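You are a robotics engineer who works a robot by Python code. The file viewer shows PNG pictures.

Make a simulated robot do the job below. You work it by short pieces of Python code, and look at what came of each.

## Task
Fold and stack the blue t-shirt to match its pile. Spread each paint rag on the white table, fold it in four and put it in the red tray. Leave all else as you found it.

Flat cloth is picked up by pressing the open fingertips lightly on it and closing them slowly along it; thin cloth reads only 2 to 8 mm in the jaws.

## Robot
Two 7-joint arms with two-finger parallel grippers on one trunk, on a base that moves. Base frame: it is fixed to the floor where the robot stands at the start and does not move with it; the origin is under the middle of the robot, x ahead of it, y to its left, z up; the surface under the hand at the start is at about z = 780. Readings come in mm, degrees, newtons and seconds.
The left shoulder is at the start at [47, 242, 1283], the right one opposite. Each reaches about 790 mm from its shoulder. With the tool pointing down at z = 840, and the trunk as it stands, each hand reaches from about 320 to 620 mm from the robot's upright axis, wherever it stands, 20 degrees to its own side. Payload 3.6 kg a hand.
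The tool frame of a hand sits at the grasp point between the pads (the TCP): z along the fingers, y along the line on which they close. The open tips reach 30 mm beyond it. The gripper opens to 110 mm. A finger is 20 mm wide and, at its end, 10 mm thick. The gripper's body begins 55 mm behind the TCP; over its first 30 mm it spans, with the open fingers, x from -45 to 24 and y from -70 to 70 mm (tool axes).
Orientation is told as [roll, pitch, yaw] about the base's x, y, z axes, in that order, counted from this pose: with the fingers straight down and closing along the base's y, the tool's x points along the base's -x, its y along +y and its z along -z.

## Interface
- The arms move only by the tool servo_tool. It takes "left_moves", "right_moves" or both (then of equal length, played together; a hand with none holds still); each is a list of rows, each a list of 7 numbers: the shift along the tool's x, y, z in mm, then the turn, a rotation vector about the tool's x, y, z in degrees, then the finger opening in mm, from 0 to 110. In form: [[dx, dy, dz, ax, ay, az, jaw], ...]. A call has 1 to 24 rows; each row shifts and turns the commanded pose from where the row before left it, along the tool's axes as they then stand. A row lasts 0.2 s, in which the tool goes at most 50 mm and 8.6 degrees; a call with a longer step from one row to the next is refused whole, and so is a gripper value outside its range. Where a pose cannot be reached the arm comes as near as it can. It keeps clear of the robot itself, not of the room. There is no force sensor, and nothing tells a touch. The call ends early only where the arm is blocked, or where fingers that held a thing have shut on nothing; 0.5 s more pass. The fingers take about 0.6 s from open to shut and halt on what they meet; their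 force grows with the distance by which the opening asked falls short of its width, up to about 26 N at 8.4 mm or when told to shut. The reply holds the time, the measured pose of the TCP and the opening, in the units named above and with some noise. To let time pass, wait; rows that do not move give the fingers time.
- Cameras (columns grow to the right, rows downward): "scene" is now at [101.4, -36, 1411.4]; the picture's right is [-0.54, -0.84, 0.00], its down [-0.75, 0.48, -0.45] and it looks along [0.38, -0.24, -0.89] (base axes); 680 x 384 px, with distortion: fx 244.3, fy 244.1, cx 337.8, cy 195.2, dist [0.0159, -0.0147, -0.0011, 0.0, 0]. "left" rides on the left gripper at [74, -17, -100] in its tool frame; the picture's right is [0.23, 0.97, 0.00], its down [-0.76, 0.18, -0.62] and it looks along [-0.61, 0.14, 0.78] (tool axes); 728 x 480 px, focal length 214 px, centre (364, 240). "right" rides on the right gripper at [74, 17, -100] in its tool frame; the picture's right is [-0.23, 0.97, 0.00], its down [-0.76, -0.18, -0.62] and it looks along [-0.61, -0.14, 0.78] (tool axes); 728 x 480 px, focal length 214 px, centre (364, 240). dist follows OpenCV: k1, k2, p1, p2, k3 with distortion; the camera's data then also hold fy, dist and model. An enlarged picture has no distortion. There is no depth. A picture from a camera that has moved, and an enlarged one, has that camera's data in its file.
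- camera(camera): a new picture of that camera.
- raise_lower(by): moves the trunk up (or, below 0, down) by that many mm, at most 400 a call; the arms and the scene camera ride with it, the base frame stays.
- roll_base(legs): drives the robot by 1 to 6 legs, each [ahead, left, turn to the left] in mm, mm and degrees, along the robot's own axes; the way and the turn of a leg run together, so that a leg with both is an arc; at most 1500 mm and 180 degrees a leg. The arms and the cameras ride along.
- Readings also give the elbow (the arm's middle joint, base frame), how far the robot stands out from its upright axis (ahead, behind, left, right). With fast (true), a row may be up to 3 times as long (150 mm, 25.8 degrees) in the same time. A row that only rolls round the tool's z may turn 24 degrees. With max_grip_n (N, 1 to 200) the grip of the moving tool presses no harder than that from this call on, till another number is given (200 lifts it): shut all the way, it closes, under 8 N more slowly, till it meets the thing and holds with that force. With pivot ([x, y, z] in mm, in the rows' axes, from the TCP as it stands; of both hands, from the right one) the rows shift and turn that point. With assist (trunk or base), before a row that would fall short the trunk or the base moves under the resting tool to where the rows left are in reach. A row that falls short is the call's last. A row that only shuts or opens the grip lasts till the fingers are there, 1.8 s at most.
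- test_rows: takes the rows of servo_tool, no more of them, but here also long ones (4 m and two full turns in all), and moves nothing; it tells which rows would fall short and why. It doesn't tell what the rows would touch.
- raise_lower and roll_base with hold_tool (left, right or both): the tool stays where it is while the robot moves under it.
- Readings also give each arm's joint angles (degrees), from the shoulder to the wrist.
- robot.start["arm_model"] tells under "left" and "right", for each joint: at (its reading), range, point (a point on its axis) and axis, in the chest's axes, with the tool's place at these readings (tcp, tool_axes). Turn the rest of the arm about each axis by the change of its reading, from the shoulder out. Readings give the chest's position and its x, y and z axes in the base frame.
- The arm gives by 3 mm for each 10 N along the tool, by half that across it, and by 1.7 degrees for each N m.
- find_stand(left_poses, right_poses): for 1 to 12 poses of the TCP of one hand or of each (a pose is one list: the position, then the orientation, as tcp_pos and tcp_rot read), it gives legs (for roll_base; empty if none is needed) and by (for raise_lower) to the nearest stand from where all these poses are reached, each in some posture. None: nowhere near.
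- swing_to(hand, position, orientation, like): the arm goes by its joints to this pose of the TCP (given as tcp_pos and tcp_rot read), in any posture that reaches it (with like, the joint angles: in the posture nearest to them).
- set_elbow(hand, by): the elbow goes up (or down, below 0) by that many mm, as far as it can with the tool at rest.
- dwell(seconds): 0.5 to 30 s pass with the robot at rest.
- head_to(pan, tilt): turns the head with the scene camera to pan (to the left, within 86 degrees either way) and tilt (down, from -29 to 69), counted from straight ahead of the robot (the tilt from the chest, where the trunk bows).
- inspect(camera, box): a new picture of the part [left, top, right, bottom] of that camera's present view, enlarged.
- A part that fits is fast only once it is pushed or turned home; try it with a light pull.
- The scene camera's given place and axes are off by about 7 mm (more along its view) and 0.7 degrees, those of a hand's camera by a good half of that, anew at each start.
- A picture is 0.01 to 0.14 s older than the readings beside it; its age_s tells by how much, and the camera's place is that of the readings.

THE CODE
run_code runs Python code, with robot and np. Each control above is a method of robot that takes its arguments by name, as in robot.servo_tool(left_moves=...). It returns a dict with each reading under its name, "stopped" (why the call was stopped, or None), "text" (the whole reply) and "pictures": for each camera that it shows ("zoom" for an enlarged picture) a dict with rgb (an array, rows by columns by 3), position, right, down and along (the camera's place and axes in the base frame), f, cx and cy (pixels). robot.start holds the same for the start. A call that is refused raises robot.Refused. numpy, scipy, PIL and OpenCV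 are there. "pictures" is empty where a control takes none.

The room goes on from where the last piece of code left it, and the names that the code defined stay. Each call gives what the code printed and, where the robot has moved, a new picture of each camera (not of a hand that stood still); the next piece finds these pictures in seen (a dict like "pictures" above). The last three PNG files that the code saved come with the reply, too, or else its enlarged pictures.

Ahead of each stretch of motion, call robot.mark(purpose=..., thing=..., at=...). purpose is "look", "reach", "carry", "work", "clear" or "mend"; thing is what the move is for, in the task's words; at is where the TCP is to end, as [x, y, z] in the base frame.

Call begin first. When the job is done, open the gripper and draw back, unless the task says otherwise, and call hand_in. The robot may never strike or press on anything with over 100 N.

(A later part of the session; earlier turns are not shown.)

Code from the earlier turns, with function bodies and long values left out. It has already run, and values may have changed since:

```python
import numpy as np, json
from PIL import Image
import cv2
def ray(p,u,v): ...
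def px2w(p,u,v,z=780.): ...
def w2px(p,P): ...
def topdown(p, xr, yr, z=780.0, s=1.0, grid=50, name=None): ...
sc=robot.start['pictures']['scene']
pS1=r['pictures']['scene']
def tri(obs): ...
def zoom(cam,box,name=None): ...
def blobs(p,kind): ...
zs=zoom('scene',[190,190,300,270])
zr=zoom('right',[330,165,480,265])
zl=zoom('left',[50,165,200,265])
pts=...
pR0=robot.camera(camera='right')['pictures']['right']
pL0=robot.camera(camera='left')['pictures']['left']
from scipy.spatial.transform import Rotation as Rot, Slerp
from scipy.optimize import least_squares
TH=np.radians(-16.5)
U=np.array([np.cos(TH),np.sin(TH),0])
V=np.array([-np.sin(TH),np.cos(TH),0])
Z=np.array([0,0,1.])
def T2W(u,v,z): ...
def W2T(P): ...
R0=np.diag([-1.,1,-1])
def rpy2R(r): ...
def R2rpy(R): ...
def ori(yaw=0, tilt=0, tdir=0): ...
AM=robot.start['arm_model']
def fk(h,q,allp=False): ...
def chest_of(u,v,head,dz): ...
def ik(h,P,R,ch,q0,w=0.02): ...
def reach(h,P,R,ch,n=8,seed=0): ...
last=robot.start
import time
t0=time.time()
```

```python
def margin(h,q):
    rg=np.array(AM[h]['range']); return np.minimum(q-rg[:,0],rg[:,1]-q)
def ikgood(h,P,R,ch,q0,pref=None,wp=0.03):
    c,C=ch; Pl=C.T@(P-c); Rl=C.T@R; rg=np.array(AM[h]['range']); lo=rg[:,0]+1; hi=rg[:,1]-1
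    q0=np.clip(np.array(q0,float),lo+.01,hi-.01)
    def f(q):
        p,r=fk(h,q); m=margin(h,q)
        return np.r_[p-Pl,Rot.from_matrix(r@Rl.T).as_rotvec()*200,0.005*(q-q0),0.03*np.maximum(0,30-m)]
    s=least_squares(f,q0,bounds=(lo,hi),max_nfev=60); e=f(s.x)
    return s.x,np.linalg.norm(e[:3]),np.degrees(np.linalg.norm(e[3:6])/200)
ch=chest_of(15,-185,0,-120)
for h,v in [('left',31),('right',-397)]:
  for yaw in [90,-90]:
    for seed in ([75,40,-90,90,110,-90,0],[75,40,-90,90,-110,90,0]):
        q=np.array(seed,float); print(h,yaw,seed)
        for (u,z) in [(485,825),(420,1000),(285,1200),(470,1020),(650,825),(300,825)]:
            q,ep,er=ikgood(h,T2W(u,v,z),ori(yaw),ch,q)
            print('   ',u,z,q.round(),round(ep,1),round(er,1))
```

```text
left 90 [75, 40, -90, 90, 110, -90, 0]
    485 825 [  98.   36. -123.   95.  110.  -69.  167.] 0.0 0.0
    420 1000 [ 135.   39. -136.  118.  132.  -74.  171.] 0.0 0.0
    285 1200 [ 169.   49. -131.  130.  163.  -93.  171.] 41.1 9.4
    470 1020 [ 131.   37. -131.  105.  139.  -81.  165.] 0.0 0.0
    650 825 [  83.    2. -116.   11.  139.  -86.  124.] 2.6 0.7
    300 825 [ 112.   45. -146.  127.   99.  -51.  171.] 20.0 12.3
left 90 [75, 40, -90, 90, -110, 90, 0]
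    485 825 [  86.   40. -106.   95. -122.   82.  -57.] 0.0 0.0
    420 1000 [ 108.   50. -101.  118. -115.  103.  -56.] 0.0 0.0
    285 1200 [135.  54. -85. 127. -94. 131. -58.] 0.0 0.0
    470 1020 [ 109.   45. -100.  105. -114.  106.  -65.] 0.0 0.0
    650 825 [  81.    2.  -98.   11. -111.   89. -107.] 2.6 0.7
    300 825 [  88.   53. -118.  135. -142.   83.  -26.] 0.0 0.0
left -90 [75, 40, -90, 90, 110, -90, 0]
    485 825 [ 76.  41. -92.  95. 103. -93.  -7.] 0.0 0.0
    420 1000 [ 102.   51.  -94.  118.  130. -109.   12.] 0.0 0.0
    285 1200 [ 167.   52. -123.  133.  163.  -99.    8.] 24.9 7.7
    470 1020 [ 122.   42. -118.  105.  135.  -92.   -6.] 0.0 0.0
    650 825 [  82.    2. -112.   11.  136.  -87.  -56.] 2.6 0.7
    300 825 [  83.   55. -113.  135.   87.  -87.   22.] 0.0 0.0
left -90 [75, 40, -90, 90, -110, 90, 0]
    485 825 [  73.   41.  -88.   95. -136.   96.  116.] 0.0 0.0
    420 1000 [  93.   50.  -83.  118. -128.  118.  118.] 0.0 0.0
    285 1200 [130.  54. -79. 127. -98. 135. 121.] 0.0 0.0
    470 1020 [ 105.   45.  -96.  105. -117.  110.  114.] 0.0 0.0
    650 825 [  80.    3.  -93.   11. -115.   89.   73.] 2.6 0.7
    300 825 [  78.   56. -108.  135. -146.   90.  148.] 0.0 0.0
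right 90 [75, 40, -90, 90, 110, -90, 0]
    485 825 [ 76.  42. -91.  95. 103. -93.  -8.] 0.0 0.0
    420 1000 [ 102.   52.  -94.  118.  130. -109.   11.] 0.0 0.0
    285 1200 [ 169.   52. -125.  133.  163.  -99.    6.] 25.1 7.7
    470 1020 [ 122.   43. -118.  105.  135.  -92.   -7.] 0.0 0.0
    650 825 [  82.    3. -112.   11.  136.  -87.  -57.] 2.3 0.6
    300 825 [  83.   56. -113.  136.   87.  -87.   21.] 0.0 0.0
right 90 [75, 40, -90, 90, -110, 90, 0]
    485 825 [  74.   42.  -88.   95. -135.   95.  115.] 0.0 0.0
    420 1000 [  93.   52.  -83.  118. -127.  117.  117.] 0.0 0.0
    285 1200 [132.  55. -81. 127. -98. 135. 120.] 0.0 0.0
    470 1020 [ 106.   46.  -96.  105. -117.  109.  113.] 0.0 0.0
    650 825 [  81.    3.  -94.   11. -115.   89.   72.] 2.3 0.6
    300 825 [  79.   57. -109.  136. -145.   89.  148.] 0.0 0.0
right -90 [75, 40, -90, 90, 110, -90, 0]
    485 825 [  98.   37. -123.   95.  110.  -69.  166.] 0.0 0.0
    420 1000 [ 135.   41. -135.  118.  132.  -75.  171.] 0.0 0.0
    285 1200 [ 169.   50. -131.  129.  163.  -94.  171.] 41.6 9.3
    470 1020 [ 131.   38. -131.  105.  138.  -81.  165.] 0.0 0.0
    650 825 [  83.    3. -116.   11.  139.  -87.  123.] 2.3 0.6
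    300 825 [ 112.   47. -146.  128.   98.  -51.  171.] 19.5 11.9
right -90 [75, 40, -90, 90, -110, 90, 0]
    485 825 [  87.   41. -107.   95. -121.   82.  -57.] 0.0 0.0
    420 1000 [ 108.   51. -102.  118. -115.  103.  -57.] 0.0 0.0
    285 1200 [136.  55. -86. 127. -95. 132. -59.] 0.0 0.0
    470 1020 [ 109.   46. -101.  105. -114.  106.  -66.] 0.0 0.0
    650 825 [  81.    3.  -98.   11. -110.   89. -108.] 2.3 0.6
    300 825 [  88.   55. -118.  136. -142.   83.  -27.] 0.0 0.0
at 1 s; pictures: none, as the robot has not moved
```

```python
def ik_fix(h,P,R,ch,q0,q3):
    c,C=ch; Pl=C.T@(P-c); Rl=C.T@R
    idx=[0,1,3,4,5,6]
    def f(x):
        q=np.zeros(7); q[idx]=x; q[2]=q3
        p,r=fk(h,q); return np.r_[p-Pl,Rot.from_matrix(r@Rl.T).as_rotvec()*200]
    s=least_squares(f,np.array(q0,float)[idx],max_nfev=40); q=np.zeros(7); q[idx]=s.x; q[2]=q3
    return q,np.linalg.norm(f(s.x))
for dz in [-120,-50]:
  ch=chest_of(15,-185,0,dz)
  for (u,z,tl) in [(485,825,0),(300,1200,0),(300,1200,20),(300,1200,-20)]:
    print(dz,u,z,tl)
    for seed in ([102,52,-94,118,130,-109,11],[93,52,-83,118,-127,117,117]):
        for q3 in [-110,-90,-70,-50]:
            q,e=ik_fix('right',T2W(u,-397,z),ori(90,tl),ch,seed,q3)
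            print('    ',q.round(),round(e,1),round(margin('right',q).min()))
```

```text
-120 485 825 0
     [  89.   40. -110.   95.  106.  -79.  -11.] 0.0 37
     [ 75.  42. -90.  95. 103. -94.  -7.] 0.0 49
     [  61.   40.  -70.   95.  100. -109.   -5.] 0.0 49
     [  48.   34.  -50.   95.   97. -125.   -2.] 0.0 39
     [  89.   40. -110.   95. -119.   79.  124.] 0.0 37
     [  75.   42.  -90.   95. -134.   94.  116.] 0.0 30
     [  61.   40.  -70.   95. -150.  109.  106.] 0.0 14
     [  48.   34.  -50.   95. -171.  125.   90.] 0.0 -7
-120 300 1200 0
     [ 155.   53. -110.  125.  175. -117.   17.] 0.0 -11
     [ 138.   54.  -90.  125.  179. -130.   33.] 0.0 -15
     [ 121.   53.  -70.  125.  188. -146.   52.] 0.0 -24
     [ 105.   48.  -50.  126.  218. -180.   91.] 7.0 -54
     [ 155.   53. -110.  125.  -84.  117.  118.] 0.0 15
     [138.  54. -90. 125. -95. 130. 118.] 0.0 19
     [ 121.   53.  -70.  125. -109.  146.  115.] 0.0 18
     [ 105.   48.  -50.  126. -142.  180.   91.] 7.0 -16
-120 300 1200 20
     [ 163.   57. -110.  136.  157. -106.   18.] 0.0 7
     [ 145.   59.  -90.  136.  161. -119.   30.] 0.0 3
     [ 128.   57.  -70.  136.  168. -133.   44.] 0.0 -4
     [ 110.   51.  -50.  136.  186. -158.   70.] 0.0 -22
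     [ 163.   57. -110.  136.  -90.  106.  130.] 0.0 7
     [146.  59. -90. 136. -99. 119. 129.] 0.0 8
     [ 128.   57.  -70.  136. -111.  133.  126.] 0.0 8
     [ 110.   51.  -50.  136. -132.  158.  112.] 0.0 6
-120 300 1200 -20
     [ 146.   49. -110.  115.  194. -132.   23.] 0.0 -30
     [ 130.   50.  -90.  115.  200. -144.   42.] 0.0 -36
     [ 114.   49.  -70.  115.  215. -164.   69.] 0.0 -51
     [  98.   46.  -50.  118.  229. -180.   95.] 24.2 -65
     [ 146.   49. -110.  115.  -82.  132.  107.] 0.0 24
     [130.  50. -90. 115. -95. 144. 108.] 0.0 20
     [ 114.   49.  -70.  115. -114.  164.  100.] 0.0 0
     [  98.   46.  -50.  118. -131.  180.   95.] 24.2 -16
-50 485 825 0
     [  80.   37. -110.   87.   99.  -72.  -15.] 0.0 37
     [ 67.  38. -90.  87.  94. -86. -13.] 0.0 57
     [ 54.  37. -70.  87.  89. -99. -13.] 0.0 57
     [  42.   31.  -50.   87.   84. -113.  -14.] 0.0 51
     [  80.   37. -110.   87. -121.   72.  125.] 0.0 37
     [  67.   38.  -90.   87. -136.   86.  117.] 0.0 28
     [  54.   37.  -70.   87. -152.   99.  106.] 0.0 12
     [  42.   31.  -50.   87. -170.  113.   92.] 0.0 -6
-50 300 1200 0
     [ 145.   56. -110.  134.  160. -108.   17.] 0.0 4
     [ 128.   58.  -90.  134.  164. -120.   30.] 0.0 0
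     [ 110.   56.  -70.  134.  171. -135.   45.] 0.0 -7
     [  93.   50.  -50.  134.  190. -161.   73.] 0.0 -26
     [ 146.   56. -110.  134.  -88.  108.  128.] 0.0 10
     [128.  58. -90. 134. -98. 120. 128.] 0.0 10
     [ 110.   56.  -70.  134. -110.  135.  124.] 0.0 10
     [  93.   50.  -50.  134. -133.  161.  109.] 0.0 3
-50 300 1200 20
     [ 153.   60. -110.  147.  142.  -99.   23.] 0.0 -3
     [ 134.   61.  -90.  147.  146. -112.   32.] 0.0 -3
     [ 116.   60.  -70.  147.  153. -126.   43.] 0.0 -3
     [  98.   54.  -50.  147.  167. -147.   62.] 0.0 -3
     [ 153.   60. -110.  147.  -98.   99.  142.] 0.0 -3
     [ 134.   61.  -90.  147. -106.  112.  139.] 0.0 -3
     [ 116.   60.  -70.  147. -116.  126.  135.] 0.0 -3
     [  98.   54.  -50.  147. -132.  147.  123.] 0.0 -3
-50 300 1200 -20
     [ 137.   52. -110.  123.  178. -120.   18.] 0.0 -14
     [ 120.   54.  -90.  123.  182. -132.   34.] 0.0 -18
     [ 103.   52.  -70.  123.  192. -148.   54.] 0.0 -28
     [  87.   48.  -50.  125.  219. -180.   92.] 9.8 -55
     [ 137.   52. -110.  123.  -83.  120.  117.] 0.0 21
     [120.  54. -90. 123. -95. 132. 117.] 0.0 21
     [ 103.   52.  -70.  123. -109.  148.  113.] 0.0 16
     [  87.   48.  -50.  125. -141.  180.   92.] 9.8 -16
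at 1 s; pictures: none, as the robot has not moved
```

```python
def upd(r,show=True):
    global last
    last=r
    if show:
        s='t=%.1f stop=%s'%(r['time'],r['stopped'])
        for h in ['left','right']:
            s+='\n %s T%s rot%s w=%.1f q=%s'%(h,W2T(r[h+'_tcp_pos']).round(1),r[h+'_tcp_rot'],r[h+'_width'],np.round(r[h+'_joint angles']).astype(int).tolist())
        print(s)
    return r
def base_T():
    x,y,hd=last['robot x, y, heading']; t=W2T([x,y,0]); return t[0],t[1],hd+16.5
def go_base(u,v,head=0,**kw):
    x,y,hd=last['robot x, y, heading']; tgt=T2W(u,v,0); th=(head-16.5)-hd
    d=Rot.from_euler('z',-hd-th/2,degrees=True).apply(tgt-np.array([x,y,0]))/np.sinc(th/360)
    r=robot.roll_base(legs=[[float(d[0]),float(d[1]),float(th)]],**kw); upd(r); print('base',np.round(base_T(),1),r['stands out']); return r
robot.mark(purpose='reach',thing='blue t-shirt',at=T2W(490,-185,1000).tolist())
go_base(12,-185,0)
upd(robot.head_to(pan=0,tilt=55),False)
print(last['chest position'],last['chest axes'])
```

```text
t=3.4 stop=None
 left T[ 297.7 -187.2  999.8] rot[-0.2, -0.3, -16.7] w=110.0 q=[93, 10, -107, 119, 106, -90, 138]
 right T[ 353.9 -576.8 1014. ] rot[-0.1, -0.1, -16.2] w=110.0 q=[9, 49, 4, 123, 164, 163, 130]
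base [ 1.020e+01 -1.829e+02  1.000e-01] [420.0, 310.0, 340.0, 560.0]
[-15.1, -188.0, 1283.7] [[0.9564, -0.2822, -0.0749], [0.283, 0.9591, 0.0002], [0.0718, -0.0213, 0.9972]]
at 5 s; pictures: scene, right, left
```

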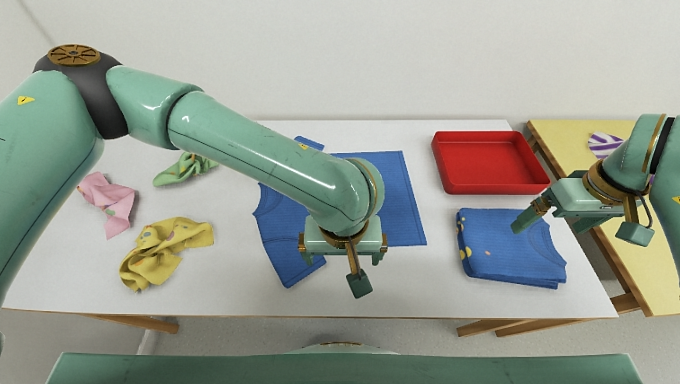

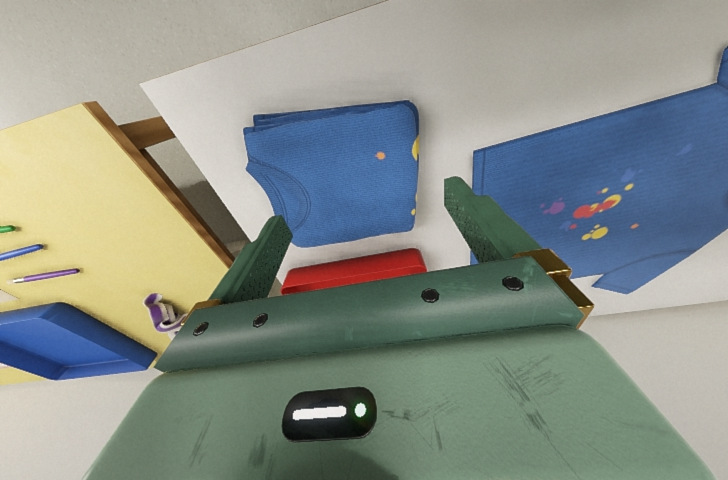

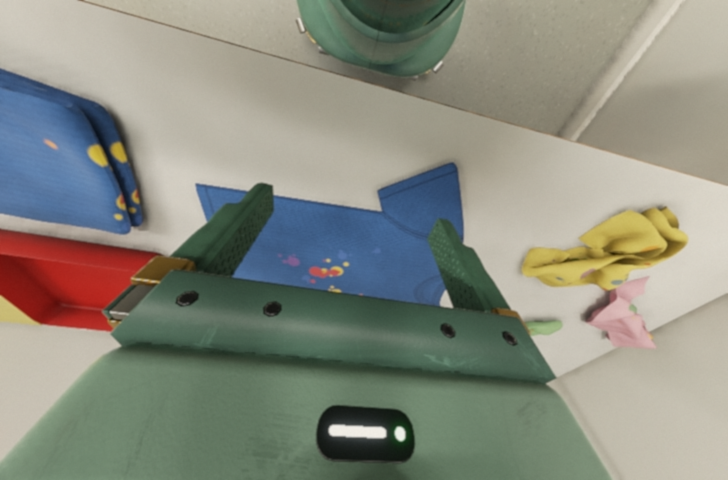

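```python
def topT(p,ur,vr,z=792.,s=1.0,grid=50,name=None):
    q=dict(p); M=np.stack([U,V,Z])
    for k in ['position','right','down','along']: q[k]=M@np.array(p[k],float)
    return topdown(q,ur,vr,z,s,grid,name)
def px2T(p,a,b,z=792.): return W2T(px2w(p,a,b,z)).round(1)
def triT(obs):
    X,r=tri(obs); return W2T(X).round(1),r
pS2=seen['scene']; pR1=seen['right']; pL1=seen['left']
zp=zoom('right',[225,80,445,260],'a.png')
zps=zoom('scene',[420,115,600,305],'b.png')
zr2=zoom('scene',[55,135,245,305],'c.png')
print(triT([(pR0,111,65),(pR1,380.5,155.5)]),triT([(pL1,51,144),(pR1,380.5,155.5)]),triT([(pS2,487.5,253),(pR1,380.5,155.5)]))
print('hem corner',triT([(pR0,259.5,107),(pR1,473,150)]),triT([(pR1,473,150),(pL1,195.5,183.5)]),px2T(pS2,427.5,245.5))
print('sleeve',triT([(pL0,262,103),(pL1,455,163)]),triT([(pL0,172,113),(pL1,378,188)]))
```

```text
(array([ 377.9, -560.2,  813. ]), array([1.6, 1.6])) (array([ 376. , -559. ,  825.8]), array([3.7, 3.7])) (array([ 368.1, -559.9,  835. ]), array([1.1, 1.1]))
hem corner (array([ 412.4, -422.7,  777.1]), array([1.9, 1.9])) (array([ 410.6, -426.1,  791. ]), array([5.3, 5.3])) [ 405.5 -430.9  792. ]
sleeve (array([300.4, -54.4, 787.5]), array([1.3, 1.3])) (array([ 366.2, -151.9,  785.8]), array([3.3, 3.3]))
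at 5 s; pictures: a.png, b.png, c.png
```

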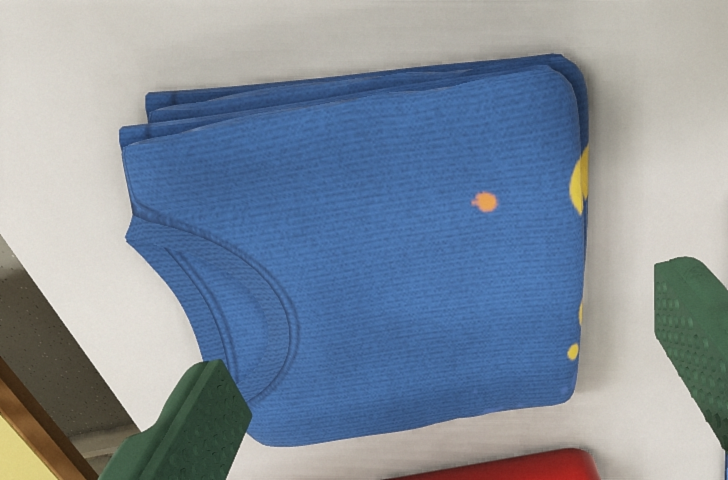

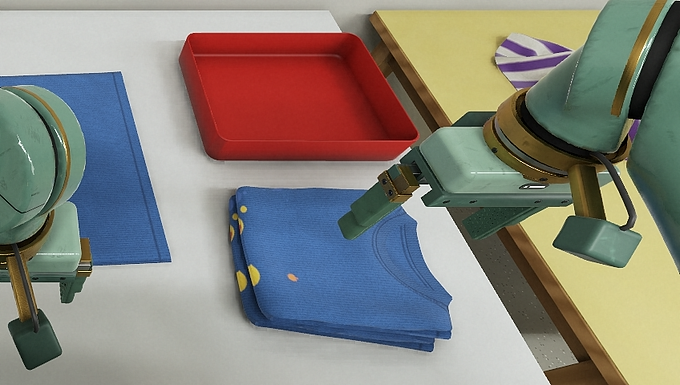

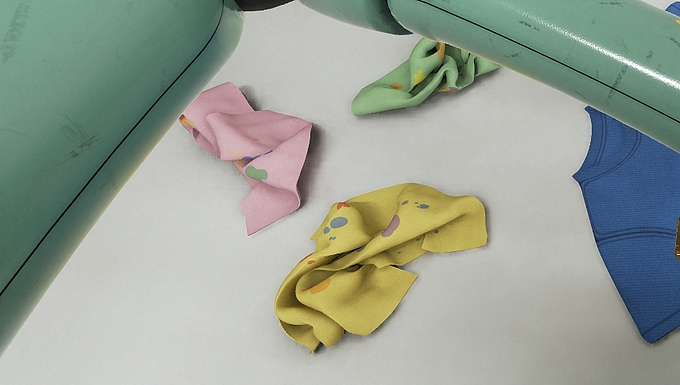

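```python
def swing(h,Pt,R,like=None):
    kw={} if like is None else {'like':[float(x) for x in like]}
    r=robot.swing_to(hand=h,position=T2W(*Pt).tolist(),orientation=R2rpy(R).tolist(),**kw); upd(r); return r
ch=chest_of(*base_T(),0)
for h,Pt,R in [('left',(478,33,1030),ori(-87)),('right',(497,-400,1030),ori(93))]:
    q,e=ik_fix(h,T2W(*Pt),R,ch,[85,48,-90,110,-130,110,116],-92); print(q.round(),e)
    robot.mark(purpose='reach',thing='blue t-shirt',at=T2W(*Pt).tolist())
    swing(h,Pt,R,q)
```

```text
[  87.   44.  -92.  101. -128.  102.  119.] 1.5930681750824825e-13
t=10.1 stop=None
 left T[ 478.4   33.5 1030. ] rot[-0.1, -0.2, -103.4] w=110.0 q=[86, 45, -91, 102, -128, 102, 118]
 right T[ 353.8 -578.1 1013.8] rot[-0.1, -0.2, -16.3] w=110.0 q=[9, 49, 4, 123, 164, 163, 130]
[  88.   43.  -92.   96. -127.  101.  109.] 1.7677835397161157e-13
t=17.8 stop=None
 left T[ 478.5   33.2 1030. ] rot[-0.1, -0.2, -103.4] w=110.0 q=[86, 45, -91, 101, -128, 102, 118]
 right T[ 497.2 -400.2 1030.3] rot[0.1, -0.2, 76.4] w=110.0 q=[87, 43, -91, 96, -128, 102, 110]
at 18 s; pictures: scene, right, left
```

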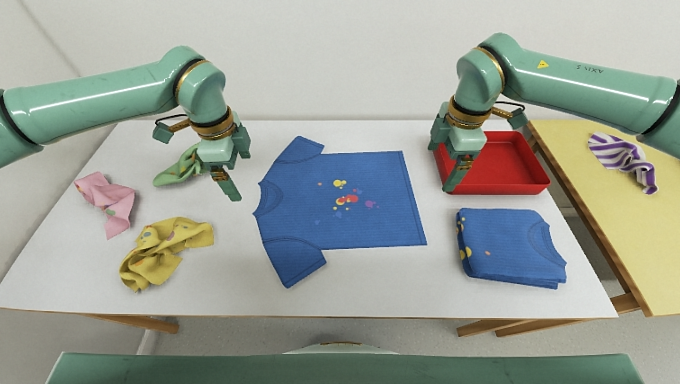

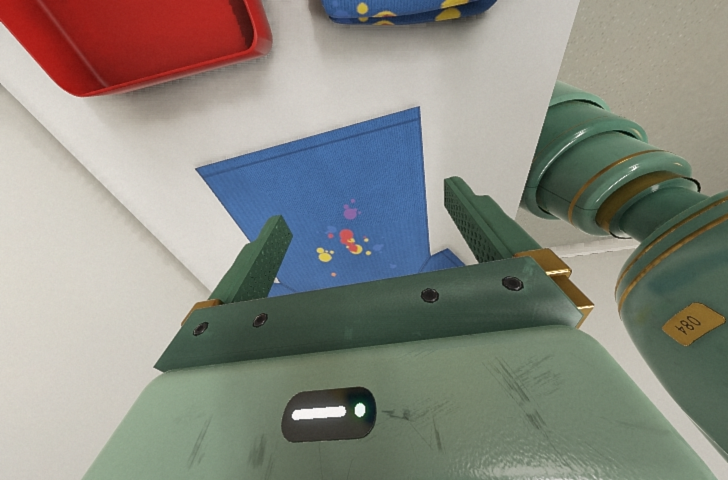

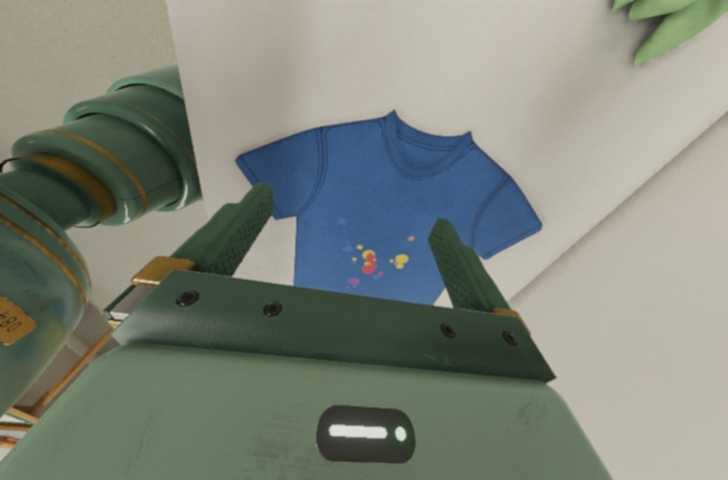

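```python
pS3=seen['scene']; pR2=seen['right']; pL2=seen['left']
zS3=zoom('scene',[235,125,445,300]); zR2=zoom('right',[180,90,480,300]); zL2=zoom('left',[225,90,555,310])
im=topT(zS3,(230,900),(-480,140),z=790,s=1.5,grid=50,name='a.png')
```

```text
at 18 s; pictures: a.png
```

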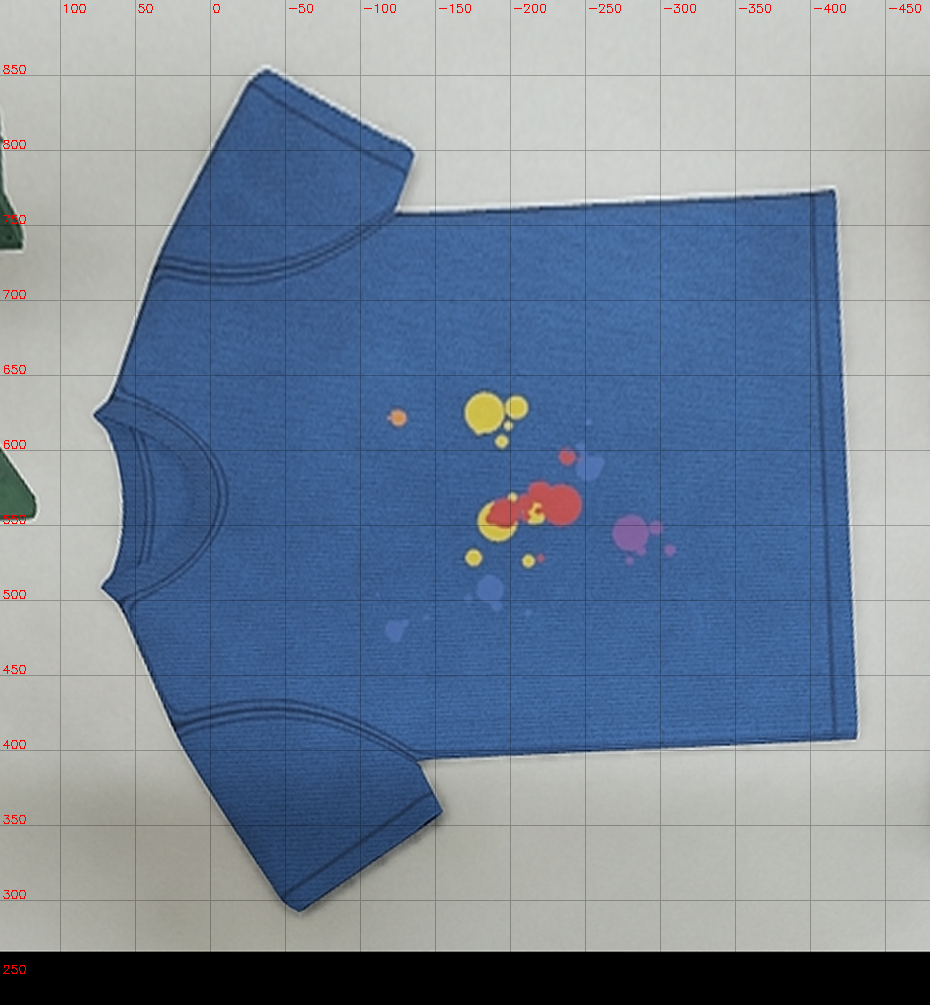

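```python
feat={'hemN':(408,-431),'hemF':(773,-416),'ON':(293,-59),'IN':(359,-155),'apN':(393,-138),'OF':(854,-37),'IF':(799,-136),'apF':(757,-124),'nN':(509,72),'nF':(624,77),'ybig':(625,-186),'ysm':(528,-176),'pur':(544,-282),'ora':(621,-125)}
def chn(im):
    im=cv2.GaussianBlur(im.astype(np.float32),(0,0),1.5); return (im[...,2]-im[...,0])/(im.sum(-1)+30)
views=[('scene',sc),('scene',pS1),('scene',zS3),('scene',zs),('right',pR0),('right',zr),('right',pR1),('right',zR2),('left',pL0),('left',zl),('left',pL1),('left',zL2)]
OBS=[]
for vi,(c,p) in enumerate(views):
    for k,(u,v) in feat.items():
        t=chn(topT(zS3,(u-18,u+18),(v-18,v+18),z=790,s=2,grid=0))
        raw=topT(p,(u-42,u+42),(v-42,v+42),z=790,s=2,grid=0); w=chn(raw)
        m=cv2.matchTemplate(w,t,cv2.TM_CCOEFF_NORMED); _,mx,_,(cx,cy)=cv2.minMaxLoc(m)
        sub=w[cy:cy+t.shape[0],cx:cx+t.shape[1]]
        if mx>0.93 and 0.55<sub.std()/t.std()<1.6 and raw[cy:cy+72,cx:cx+72].sum(-1).min()>30:
            uu=u+24-cy/2; vv=v+24-cx/2
            a,b=w2px(p,T2W(uu,vv,790)); OBS.append((vi,k,float(a),float(b)))
    print(vi,c,[(o[1]) for o in OBS if o[0]==vi])
def corr(p,x):
    q=dict(p); M=np.stack([p['right'],p['down'],p['along']],1).astype(float)
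    return q,M
names=list(feat); cams=['scene','right','left']
def camM(p): 
    M=np.stack([p['right'],p['down'],p['along']],1).astype(float); return M
full={'scene':[sc,pS1,pS3,pS1],'right':[pR0,pR0,pR1,pR2],'left':[pL0,pL0,pL1,pL2]}
FULL=full['scene']+full['right']+full['left']
def applyc(p,x,ref=None):
    M=camM(p if ref is None else ref); dR=M@Rot.from_rotvec(np.radians(x[3:6])).as_matrix()@M.T
    q=dict(p); q['position']=np.array(p['position'])+M@x[:3]
    for k in ['right','down','along']: q[k]=dR@np.array(p[k])
    return q
def resid(x):
    z0=x[18]; P={k:T2W(x[19+2*i],x[20+2*i],z0) for i,k in enumerate(names)}
    out=[]
    vs=[applyc(p,x[6*cams.index(c):6*cams.index(c)+6],FULL[i]) for i,(c,p) in enumerate(views)]
    for vi,k,a,b in OBS:
        out+=list((px2w(vs[vi],a,b,z0)-P[k])[:2]/1.5)
    out+=list(x[:6]/[5,5,7,.5,.5,.5])+list(x[6:12]/[4,4,4,.35,.35,.35])+list(x[12:18]/[4,4,4,.35,.35,.35])
    return np.array(out)
x0=np.r_[np.zeros(18),790,np.array([feat[k] for k in names]).ravel()]
sol=least_squares(resid,x0,loss='soft_l1'); x=sol.x
print(x[:18].reshape(3,6).round(2),x[18]); print({k:x[19+2*i:21+2*i].round(1).tolist() for i,k in enumerate(names)})
rr=resid(x)[:-18].reshape(-1,2)*1.5
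for vi in range(len(views)): 
    m=[i for i,o in enumerate(OBS) if o[0]==vi]
    if m: print(vi,rr[m].mean(0).round(1),rr[m].std(0).round(1))
```

```text
0 scene ['hemN', 'hemF', 'ON', 'IN', 'apN', 'OF', 'IF', 'apF', 'nN', 'nF', 'ybig', 'ysm', 'pur', 'ora']
1 scene ['hemN', 'IN', 'apN', 'OF', 'IF', 'apF', 'nN', 'nF', 'ybig', 'ysm', 'pur', 'ora']
2 scene ['hemN', 'hemF', 'ON', 'apN', 'OF', 'IF', 'apF', 'nF', 'ybig', 'ysm', 'pur', 'ora']
3 scene ['apF', 'ybig', 'ysm', 'pur', 'ora']
4 right ['hemN', 'hemF', 'IN', 'apN', 'nN', 'ybig', 'ysm', 'pur', 'ora']
5 right ['ybig', 'ysm', 'pur', 'ora']
6 right ['hemN', 'OF', 'IF', 'apF', 'ybig', 'ysm', 'pur', 'ora']
7 right ['hemF', 'IN', 'apN', 'IF', 'apF', 'ybig', 'ysm', 'pur', 'ora']
8 left ['hemF', 'ON', 'IN', 'apN', 'nN', 'ybig', 'ysm', 'pur']
9 left ['ybig', 'ysm', 'pur']
10 left ['hemN', 'ON', 'IN', 'apN', 'ysm', 'pur']
11 left ['IN', 'apN', 'OF', 'IF', 'nN', 'nF', 'ybig', 'ysm', 'pur', 'ora']
[[ 2.64 -1.04  4.26 -0.14 -0.74  0.17]
 [-1.74  0.98 -1.96  0.26 -0.08  0.95]
 [ 3.84 -1.89  3.28  0.76 -0.03  0.22]] 785.9520291522254
{'hemN': [410.4, -423.4], 'hemF': [772.1, -406.2], 'ON': [295.5, -53.3], 'IN': [362.2, -147.7], 'apN': [396.3, -130.7], 'OF': [857.3, -28.2], 'IF': [801.2, -126.7], 'apF': [758.9, -115.4], 'nN': [512.6, 78.1], 'nF': [627.3, 85.3], 'ybig': [627.0, -178.4], 'ysm': [529.8, -168.8], 'pur': [545.7, -274.6], 'ora': [623.4, -117.4]}
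0 [ 1.1 -0.1] [2.9 1.7]
1 [ 0.7 -0.1] [2.1 1. ]
2 [-0.5  0. ] [0.5 0.5]
3 [-1.4 -0.3] [0.4 0.3]
4 [-1.1  0.8] [1.1 0.8]
5 [-0.   0.9] [0.4 0.1]
6 [ 0.  -0.3] [0.5 0.4]
7 [-0.2  1.9] [6.3 4.2]
8 [-0.5 -0.2] [1.5 0.8]
9 [1.1 0.3] [0.6 0.3]
10 [-2.3 -1.7] [1.5 1.1]
11 [ 0.8 -0.6] [0.8 0.7]
at 18 s; pictures: none, as the robot has not moved
```

```python
OBS=[o for o,r in zip(OBS,rr) if np.linalg.norm(r)<5]
sol=least_squares(resid,x,loss='soft_l1'); x=sol.x
print(x[:18].reshape(3,6).round(2),x[18])
CAL={c:x[6*i:6*i+6].copy() for i,c in enumerate(cams)}
SH={k:x[19+2*i:21+2*i].copy() for i,k in enumerate(names)}; print({k:v.round(1).tolist() for k,v in SH.items()})
ZT=785.
def shot(c):
    return applyc(robot.camera(camera=c)['pictures'][c],CAL[c])
def zc(c,box,name=None):
    ref=robot.camera(camera=c)['pictures'][c]
    return applyc(zoom(c,box,name),CAL[c],ref)
def zT(c,ur,vr,z=None,s=2,grid=50,name=None,raw=None):
    # enlarged picture covering a table region, and its top-down map
    z=ZT+2 if z is None else z
    p=shot(c); a,b=w2px(p,np.array([T2W(u,v,z) for u in ur for v in vr]))
    H,W=p['rgb'].shape[:2]
    box=[max(0,a.min()-3),max(0,b.min()-3),min(W,a.max()+3),min(H,b.max()+3)]
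    q=zc(c,box,raw)
    topT(q,ur,vr,z,s,grid,name); return q
CMD={}
def sync(h=None):
    for k in (['left','right'] if h is None else [h]):
        CMD[k]=[np.array(last[k+'_tcp_pos'],float),rpy2R(last[k+'_tcp_rot']),CMD[k][2] if k in CMD else last[k+'_width']]
sync()
def mkrows(h,poses):
    P,R,j=CMD[h]; rows=[]
    for (P2,R2,j2) in poses:
        d=R.T@(P2-P); a=np.degrees(Rot.from_matrix(R.T@R2).as_rotvec())
        rows.append([float(round(t,3)) for t in (*d,*a,j2)]); P,R=P2,R2
    return rows
def interp(h,wps,ns):
    # wps: (Ptable or None, R or None, jaw or None); ns rows for each
    P,R,j=CMD[h]; out=[]
    for (Pt,R2,j2),n in zip(wps,ns):
        P2=P if Pt is None else T2W(*Pt); R2=R if R2 is None else R2; j2=j if j2 is None else j2
        rv=Rot.from_matrix(R.T@R2).as_rotvec()
        for i in range(1,n+1):
            f=i/n; out.append((P+(P2-P)*f,R@Rot.from_rotvec(rv*f).as_matrix(),j+(j2-j)*f if j2>12 or j<=12 or n>1 else j2))
        P,R,j=P2,R2,j2
    return out
def counts(hw,step,astep):
    n=len(next(iter(hw.values()))); ns=[1]*n
    step=np.broadcast_to(step,n)
    for h,wps in hw.items():
        P,R,j=CMD[h]
        for i,(Pt,R2,j2) in enumerate(wps):
            P2=P if Pt is None else T2W(*Pt); R2=R if R2 is None else R2
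            ns[i]=max(ns[i],int(np.ceil(np.linalg.norm(P2-P)/step[i]-1e-6)),int(np.ceil(np.degrees(Rot.from_matrix(R.T@R2).magnitude())/astep-1e-6)))
            P,R=P2,R2
    return ns
def play(poses,test=False,show=True,**kw):
    n=len(next(iter(poses.values())))
    if test:
        k=int(np.ceil(n/24)); idx=list(range(k-1,n,k)); 
        if idx[-1]!=n-1: idx.append(n-1)
        r=robot.test_rows(**{h+'_moves':mkrows(h,[p[i] for i in idx][-24:]) for h,p in poses.items()}); print(r['text']); return r
    for s0 in range(0,n,24):
        r=robot.servo_tool(**{h+'_moves':mkrows(h,p[s0:s0+24]) for h,p in poses.items()},**kw); upd(r,False)
        for h,p in poses.items(): CMD[h]=list(p[min(s0+24,n)-1])
        if r['stopped']:
            print('STOPPED',r['stopped'],'|',r['text'][:400]); sync(); break
    if show:
        upd(r); print(' lag',{h:W2T(np.array(r[h+'_tcp_pos'])-CMD[h][0]).round(1).tolist() for h in poses})
    return r
def move(L=None,R=None,step=40,astep=8,ns=None,test=False,show=True,**kw):
    hw={h:w for h,w in (('left',L),('right',R)) if w is not None}
    ns=ns or counts(hw,step,astep)
    return play({h:interp(h,w,ns) for h,w in hw.items()},test,show,**kw)
def trunk(by,**kw):
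    r=robot.raise_lower(by=by,**kw); upd(r); sync(); print(r['chest position'],r['chest axes'][0],r['stands out']); return r
robot.mark(purpose='reach',thing='blue t-shirt',at=T2W(490,-185,910).tolist())
trunk(-120)
```

```text
[[ 2.9  -1.35  3.43 -0.12 -0.76  0.19]
 [-1.92  1.37 -2.14  0.23 -0.05  0.96]
 [ 3.62 -1.49  2.25  0.74  0.02  0.21]] 786.6863288972289
{'hemN': [410.6, -423.4], 'hemF': [772.3, -406.1], 'ON': [295.6, -53.3], 'IN': [362.0, -148.1], 'apN': [396.4, -130.7], 'OF': [857.9, -28.0], 'IF': [802.2, -126.9], 'apF': [759.2, -115.3], 'nN': [512.0, 78.6], 'nF': [627.6, 85.5], 'ybig': [627.2, -178.4], 'ysm': [530.0, -168.8], 'pur': [545.9, -274.6], 'ora': [623.6, -117.4]}
t=19.8 stop=None
 left T[478.5  33.1 910.5] rot[-0.1, -0.2, -103.4] w=110.0 q=[83, 48, -80, 110, -137, 111, 118]
 right T[ 496.1 -399.8  910.5] rot[0.0, -0.3, 76.4] w=110.0 q=[85, 46, -82, 106, -135, 109, 111]
[16.9, -197.5, 1164.4] [0.9454, -0.279, -0.1684] [560.0, 310.0, 520.0, 520.0]
at 20 s; pictures: scene, right, left
```

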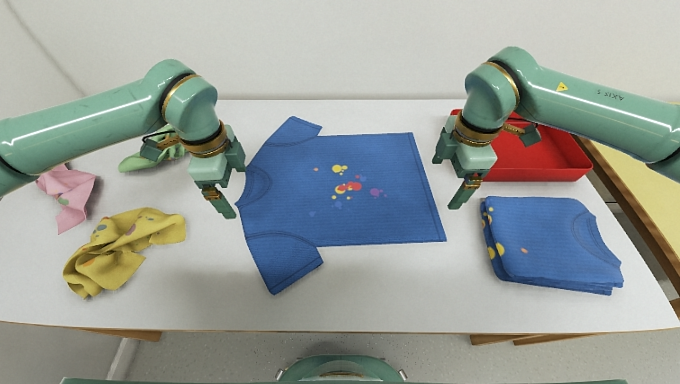

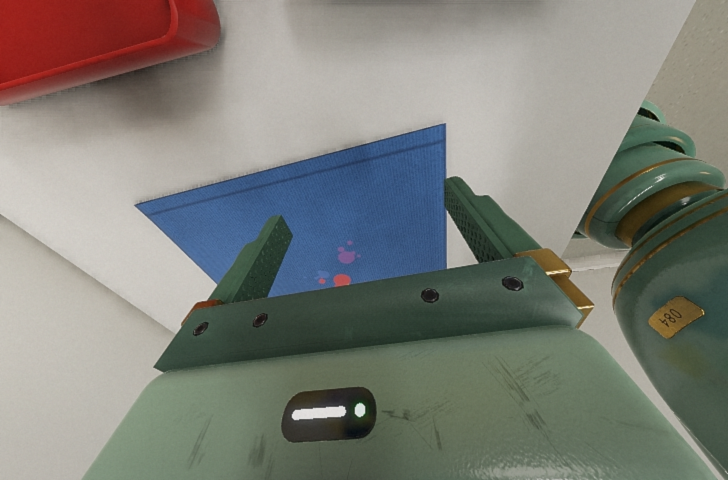

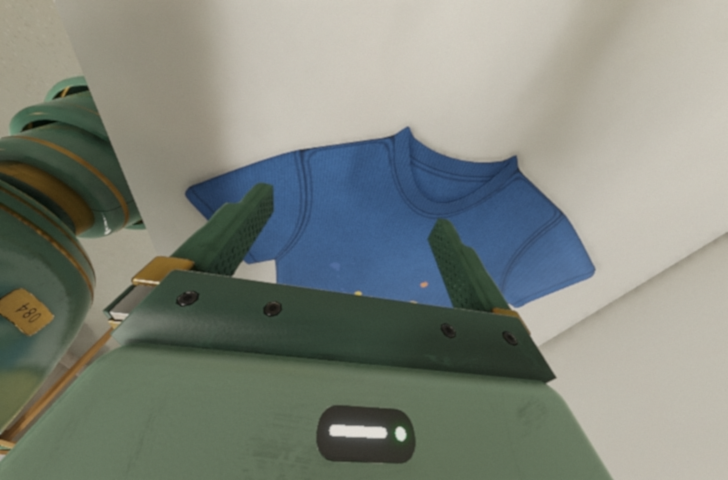

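```python
pS4=shot('scene'); pR3=shot('right'); pL3=shot('left')
a=zT('left',(380,660),(-60,120),s=2,grid=20)
b=zT('right',(380,660),(-460,-280),s=2,grid=20)
Image.fromarray(np.hstack([topT(a,(380,660),(-60,120),787,2.5,20),topT(b,(380,660),(-460,-280),787,2.5,20)])).save('a.png')
zpc=applyc(zp,CAL['right'],pR1); zpsc=applyc(zps,CAL['scene'],pS2)
print('pile orange',triT([(zpc,485,202),(zpsc,292,277)]), 'neck',triT([(zpc,126,238),(zpsc,452,298)]),'shoulder',triT([(zpc,122,147),(zpsc,451,331)]))
zq=zc('scene',[465,180,640,305],'c.png')
topT(zpc,(280,560),(-780,-460),z=822,s=2.5,grid=20,name='b.png')
move(L=[((420,33,1000),None,None),((310,33,1195),None,None),((500,33,1000),None,None),((680,33,822),None,None)],R=[((420,-400,1000),None,None),((310,-400,1195),None,None),((500,-400,1000),None,None),((680,-400,822),None,None)],test=True)
```

```text
pile orange (array([ 374.5, -559.9,  818.7]), array([0.3, 0.3])) neck (array([ 348. , -747.3,  817.3]), array([0.1, 0.1])) shoulder (array([ 307.7, -723.4,  819.1]), array([0.3, 0.3]))
left hand would fall short: row 23 (row 23: the arm is stretched; short by 5.0 mm and 0.0 degrees; the last pose is in reach with the trunk moved by -100.0 mm; with assist the robot looks for a place from which the rows are in reach)
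right hand would fall short: row 23 (row 23: the arm is stretched; short by 5.0 mm and 0.0 degrees; the last pose is in reach with the trunk moved by -100.0 mm; with assist the robot looks for a place from which the rows are in reach)
at 20 s; pictures: scene, a.png, c.png, b.png
```

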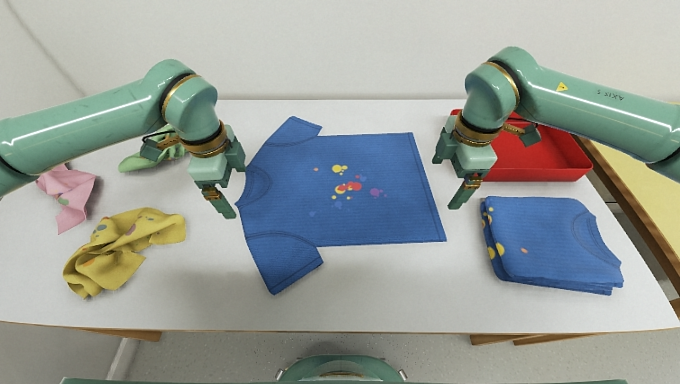

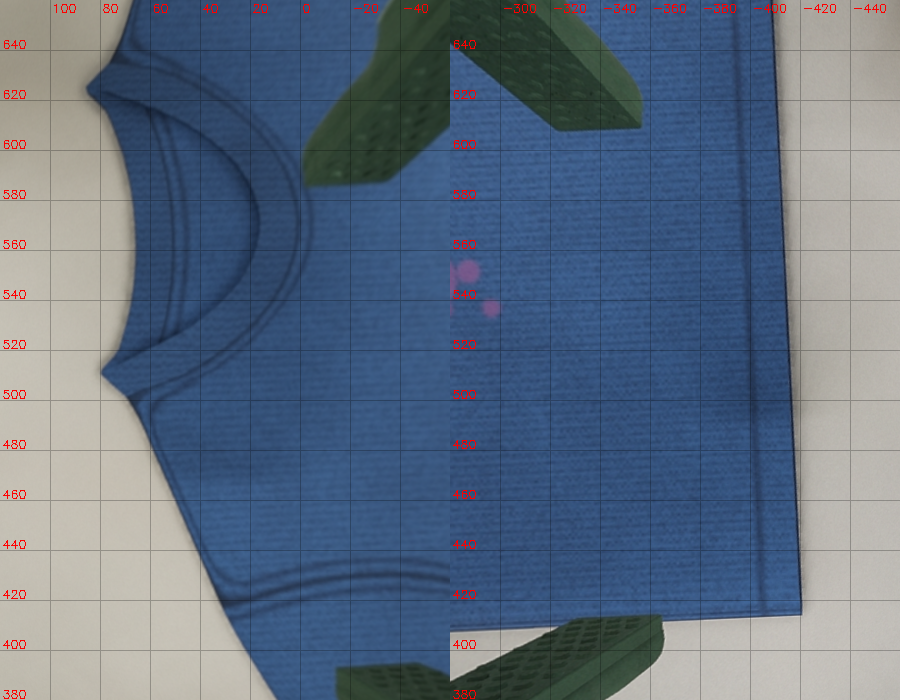

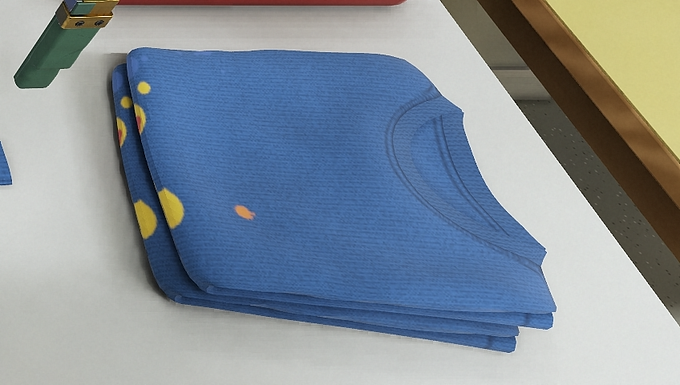

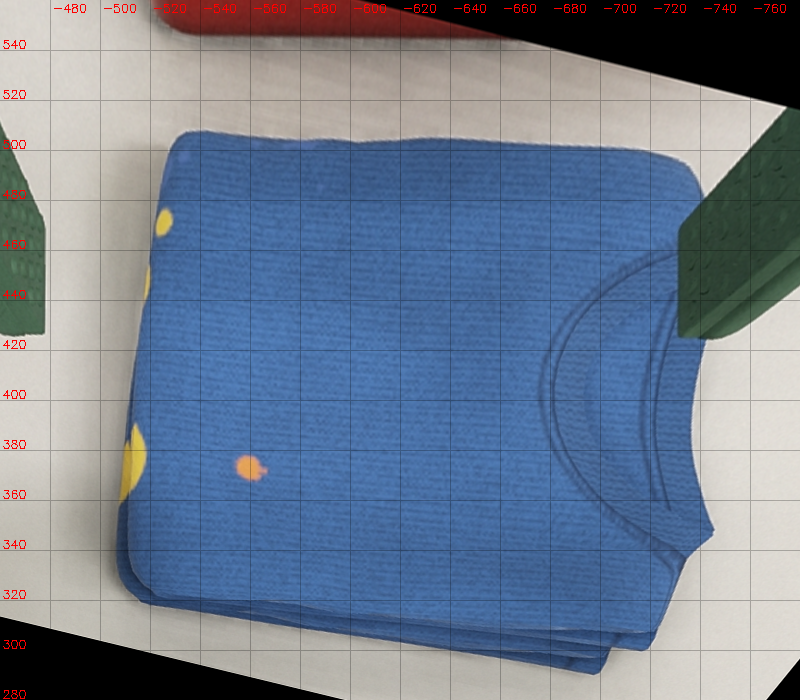

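```python
robot.mark(purpose='reach',thing='blue t-shirt',at=T2W(479,36,815).tolist())
RL=ori(-87.5); RR=ori(92.5)
move(L=[((479,36,865),RL,70),((479,36,828),None,56),((479,36,816),None,56)],R=[((499,-401,865),RR,70),((499,-401,828),None,56),((499,-401,816),None,56)],ns=[2,2,3])
```

```text
t=21.7 stop=None
 left T[478.9  35.6 815.4] rot[0.0, 0.3, -104.1] w=55.7 q=[72, 46, -82, 104, -142, 100, 120]
 right T[ 499.8 -401.3  815.8] rot[0.1, 0.4, 76.0] w=55.5 q=[74, 43, -84, 98, -140, 98, 113]
 lag {'left': [-0.1, -0.4, -0.6], 'right': [0.8, -0.3, -0.2]}
at 22 s; pictures: scene, right, left
```

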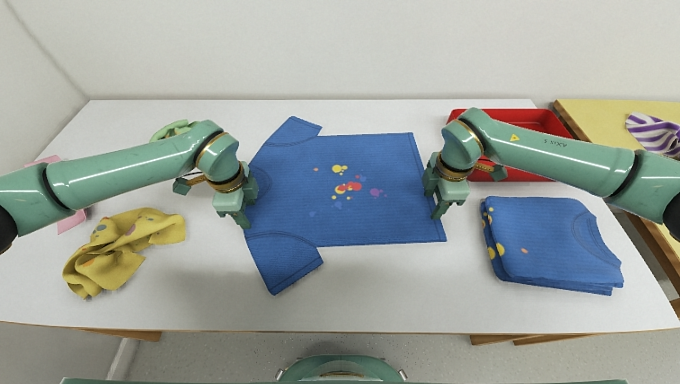

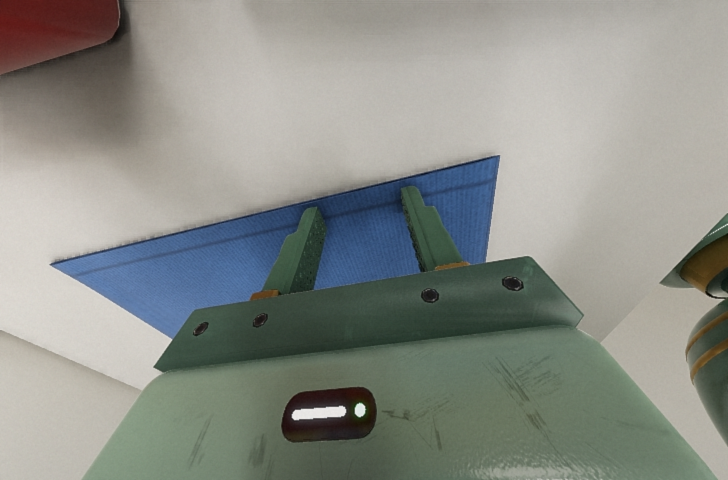

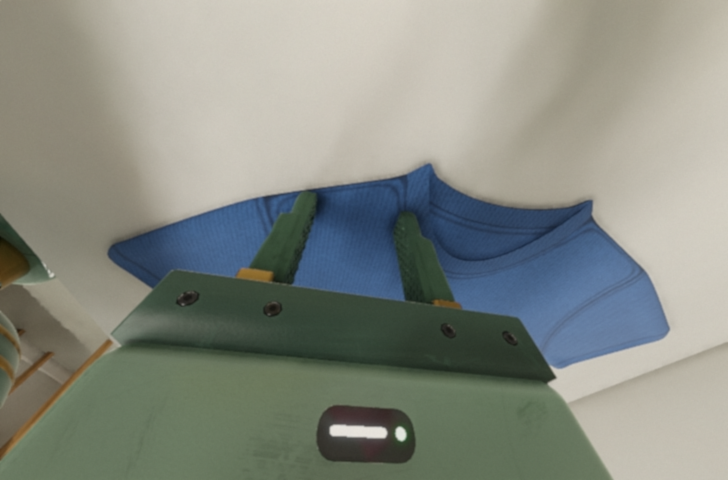

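```python
pR4=shot('right'); pL4=shot('left')
a=zc('right',[280,140,520,260],'a.png'); b=zc('left',[250,145,470,265],'b.png')
print(triT([(pR4,499.5,154.5),(pR3,445.5,123.5)]),triT([(pR4,50,264),(pR3,134.5,204)]))
print(triT([(pL4,430,163),(pL3,409,126)]),triT([(pL4,593,199),(pL3,517,154.5)]))
for z in [780,783,786]: print(z,px2T(pR4,499.5,154.5,z),px2T(pR4,50,264,z),px2T(pL4,430,163,z),px2T(pL4,593,199,z),px2T(pL4,107,249,z))
```

```text
(array([ 414. , -419.7,  785.2]), array([0.2, 0.2])) (array([ 770.2, -403. ,  787.6]), array([0.9, 0.9]))
(array([512.2,  79.5, 784.6]), array([0.5, 0.5])) (array([628. ,  86.1, 783.3]), array([0.2, 0.2]))
780 [ 411.1 -417.8  780. ] [ 786.2 -398.   780. ] [513.8  78.  780. ] [632.1  85.3 780. ] [294.2 -53.  780. ]
783 [ 412.7 -419.   783. ] [ 779.8 -399.6  783. ] [512.6  78.7 783. ] [628.3  85.8 783. ] [298.1 -49.4 783. ]
786 [ 414.4 -420.2  786. ] [ 773.4 -401.3  786. ] [511.5  79.4 786. ] [624.5  86.4 786. ] [301.9 -45.7 786. ]
at 22 s; pictures: a.png, b.png
```

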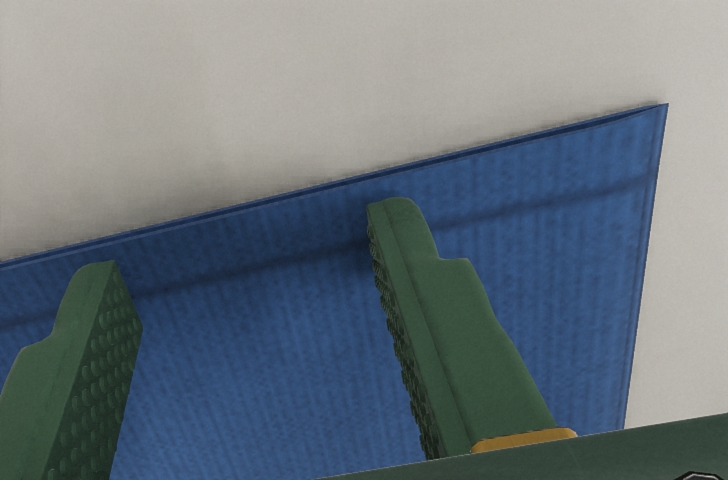

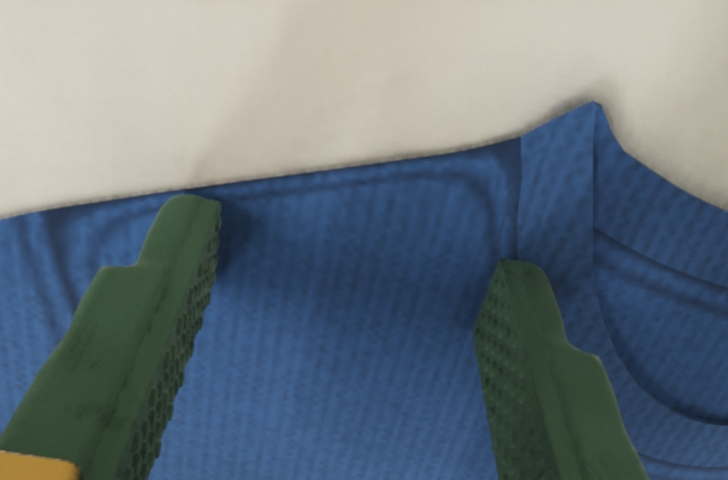

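```python
move(L=[((479,35,810),None,56)],R=[((499,-401,811),None,56)],ns=[2])
```

```text
t=22.3 stop=None
 left T[479.1  35.2 814.6] rot[0.5, 0.2, -104.0] w=55.7 q=[72, 46, -82, 104, -143, 99, 120]
 right T[ 499.  -401.2  811.8] rot[0.0, 0.4, 76.0] w=55.5 q=[74, 43, -84, 98, -140, 98, 113]
 lag {'left': [0.1, 0.2, 4.6], 'right': [-0.0, -0.2, 0.8]}
at 22 s; pictures: scene, right
```

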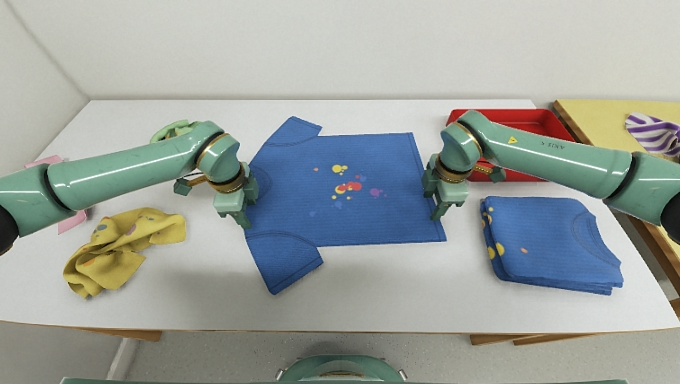

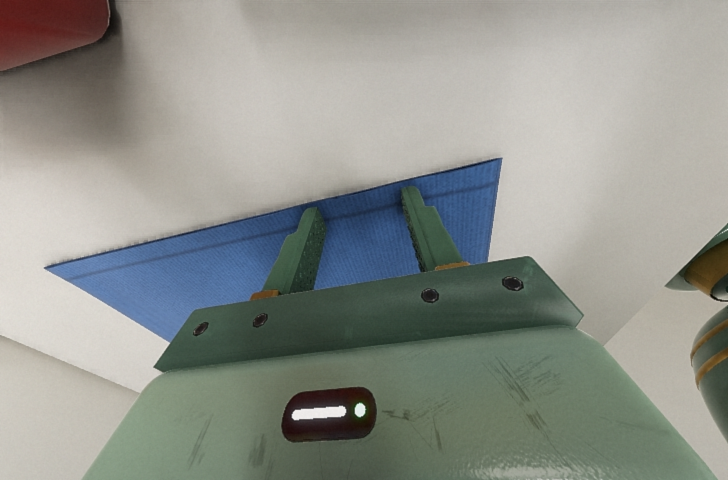

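```python
ZC={'left':814.8,'right':812.0}
move(L=[((479,35,812.6),None,56),(None,None,14),(None,None,0)],R=[((499,-401,809.8),None,56),(None,None,14),(None,None,0)],ns=[1,7,1])
a=zc('right',[270,140,510,290],'a.png'); b=zc('left',[240,145,470,290],'b.png')
```

```text
t=29.8 stop=None
 left T[479.4  34.5 814.6] rot[0.4, -0.1, -104.1] w=5.3 q=[72, 46, -82, 104, -142, 99, 120]
 right T[ 499.8 -401.3  811.4] rot[0.0, 0.5, 76.0] w=5.5 q=[74, 43, -84, 98, -140, 98, 113]
 lag {'left': [0.4, -0.5, 2.0], 'right': [0.8, -0.3, 1.6]}
at 30 s; pictures: scene, right, left, a.png, b.png
```

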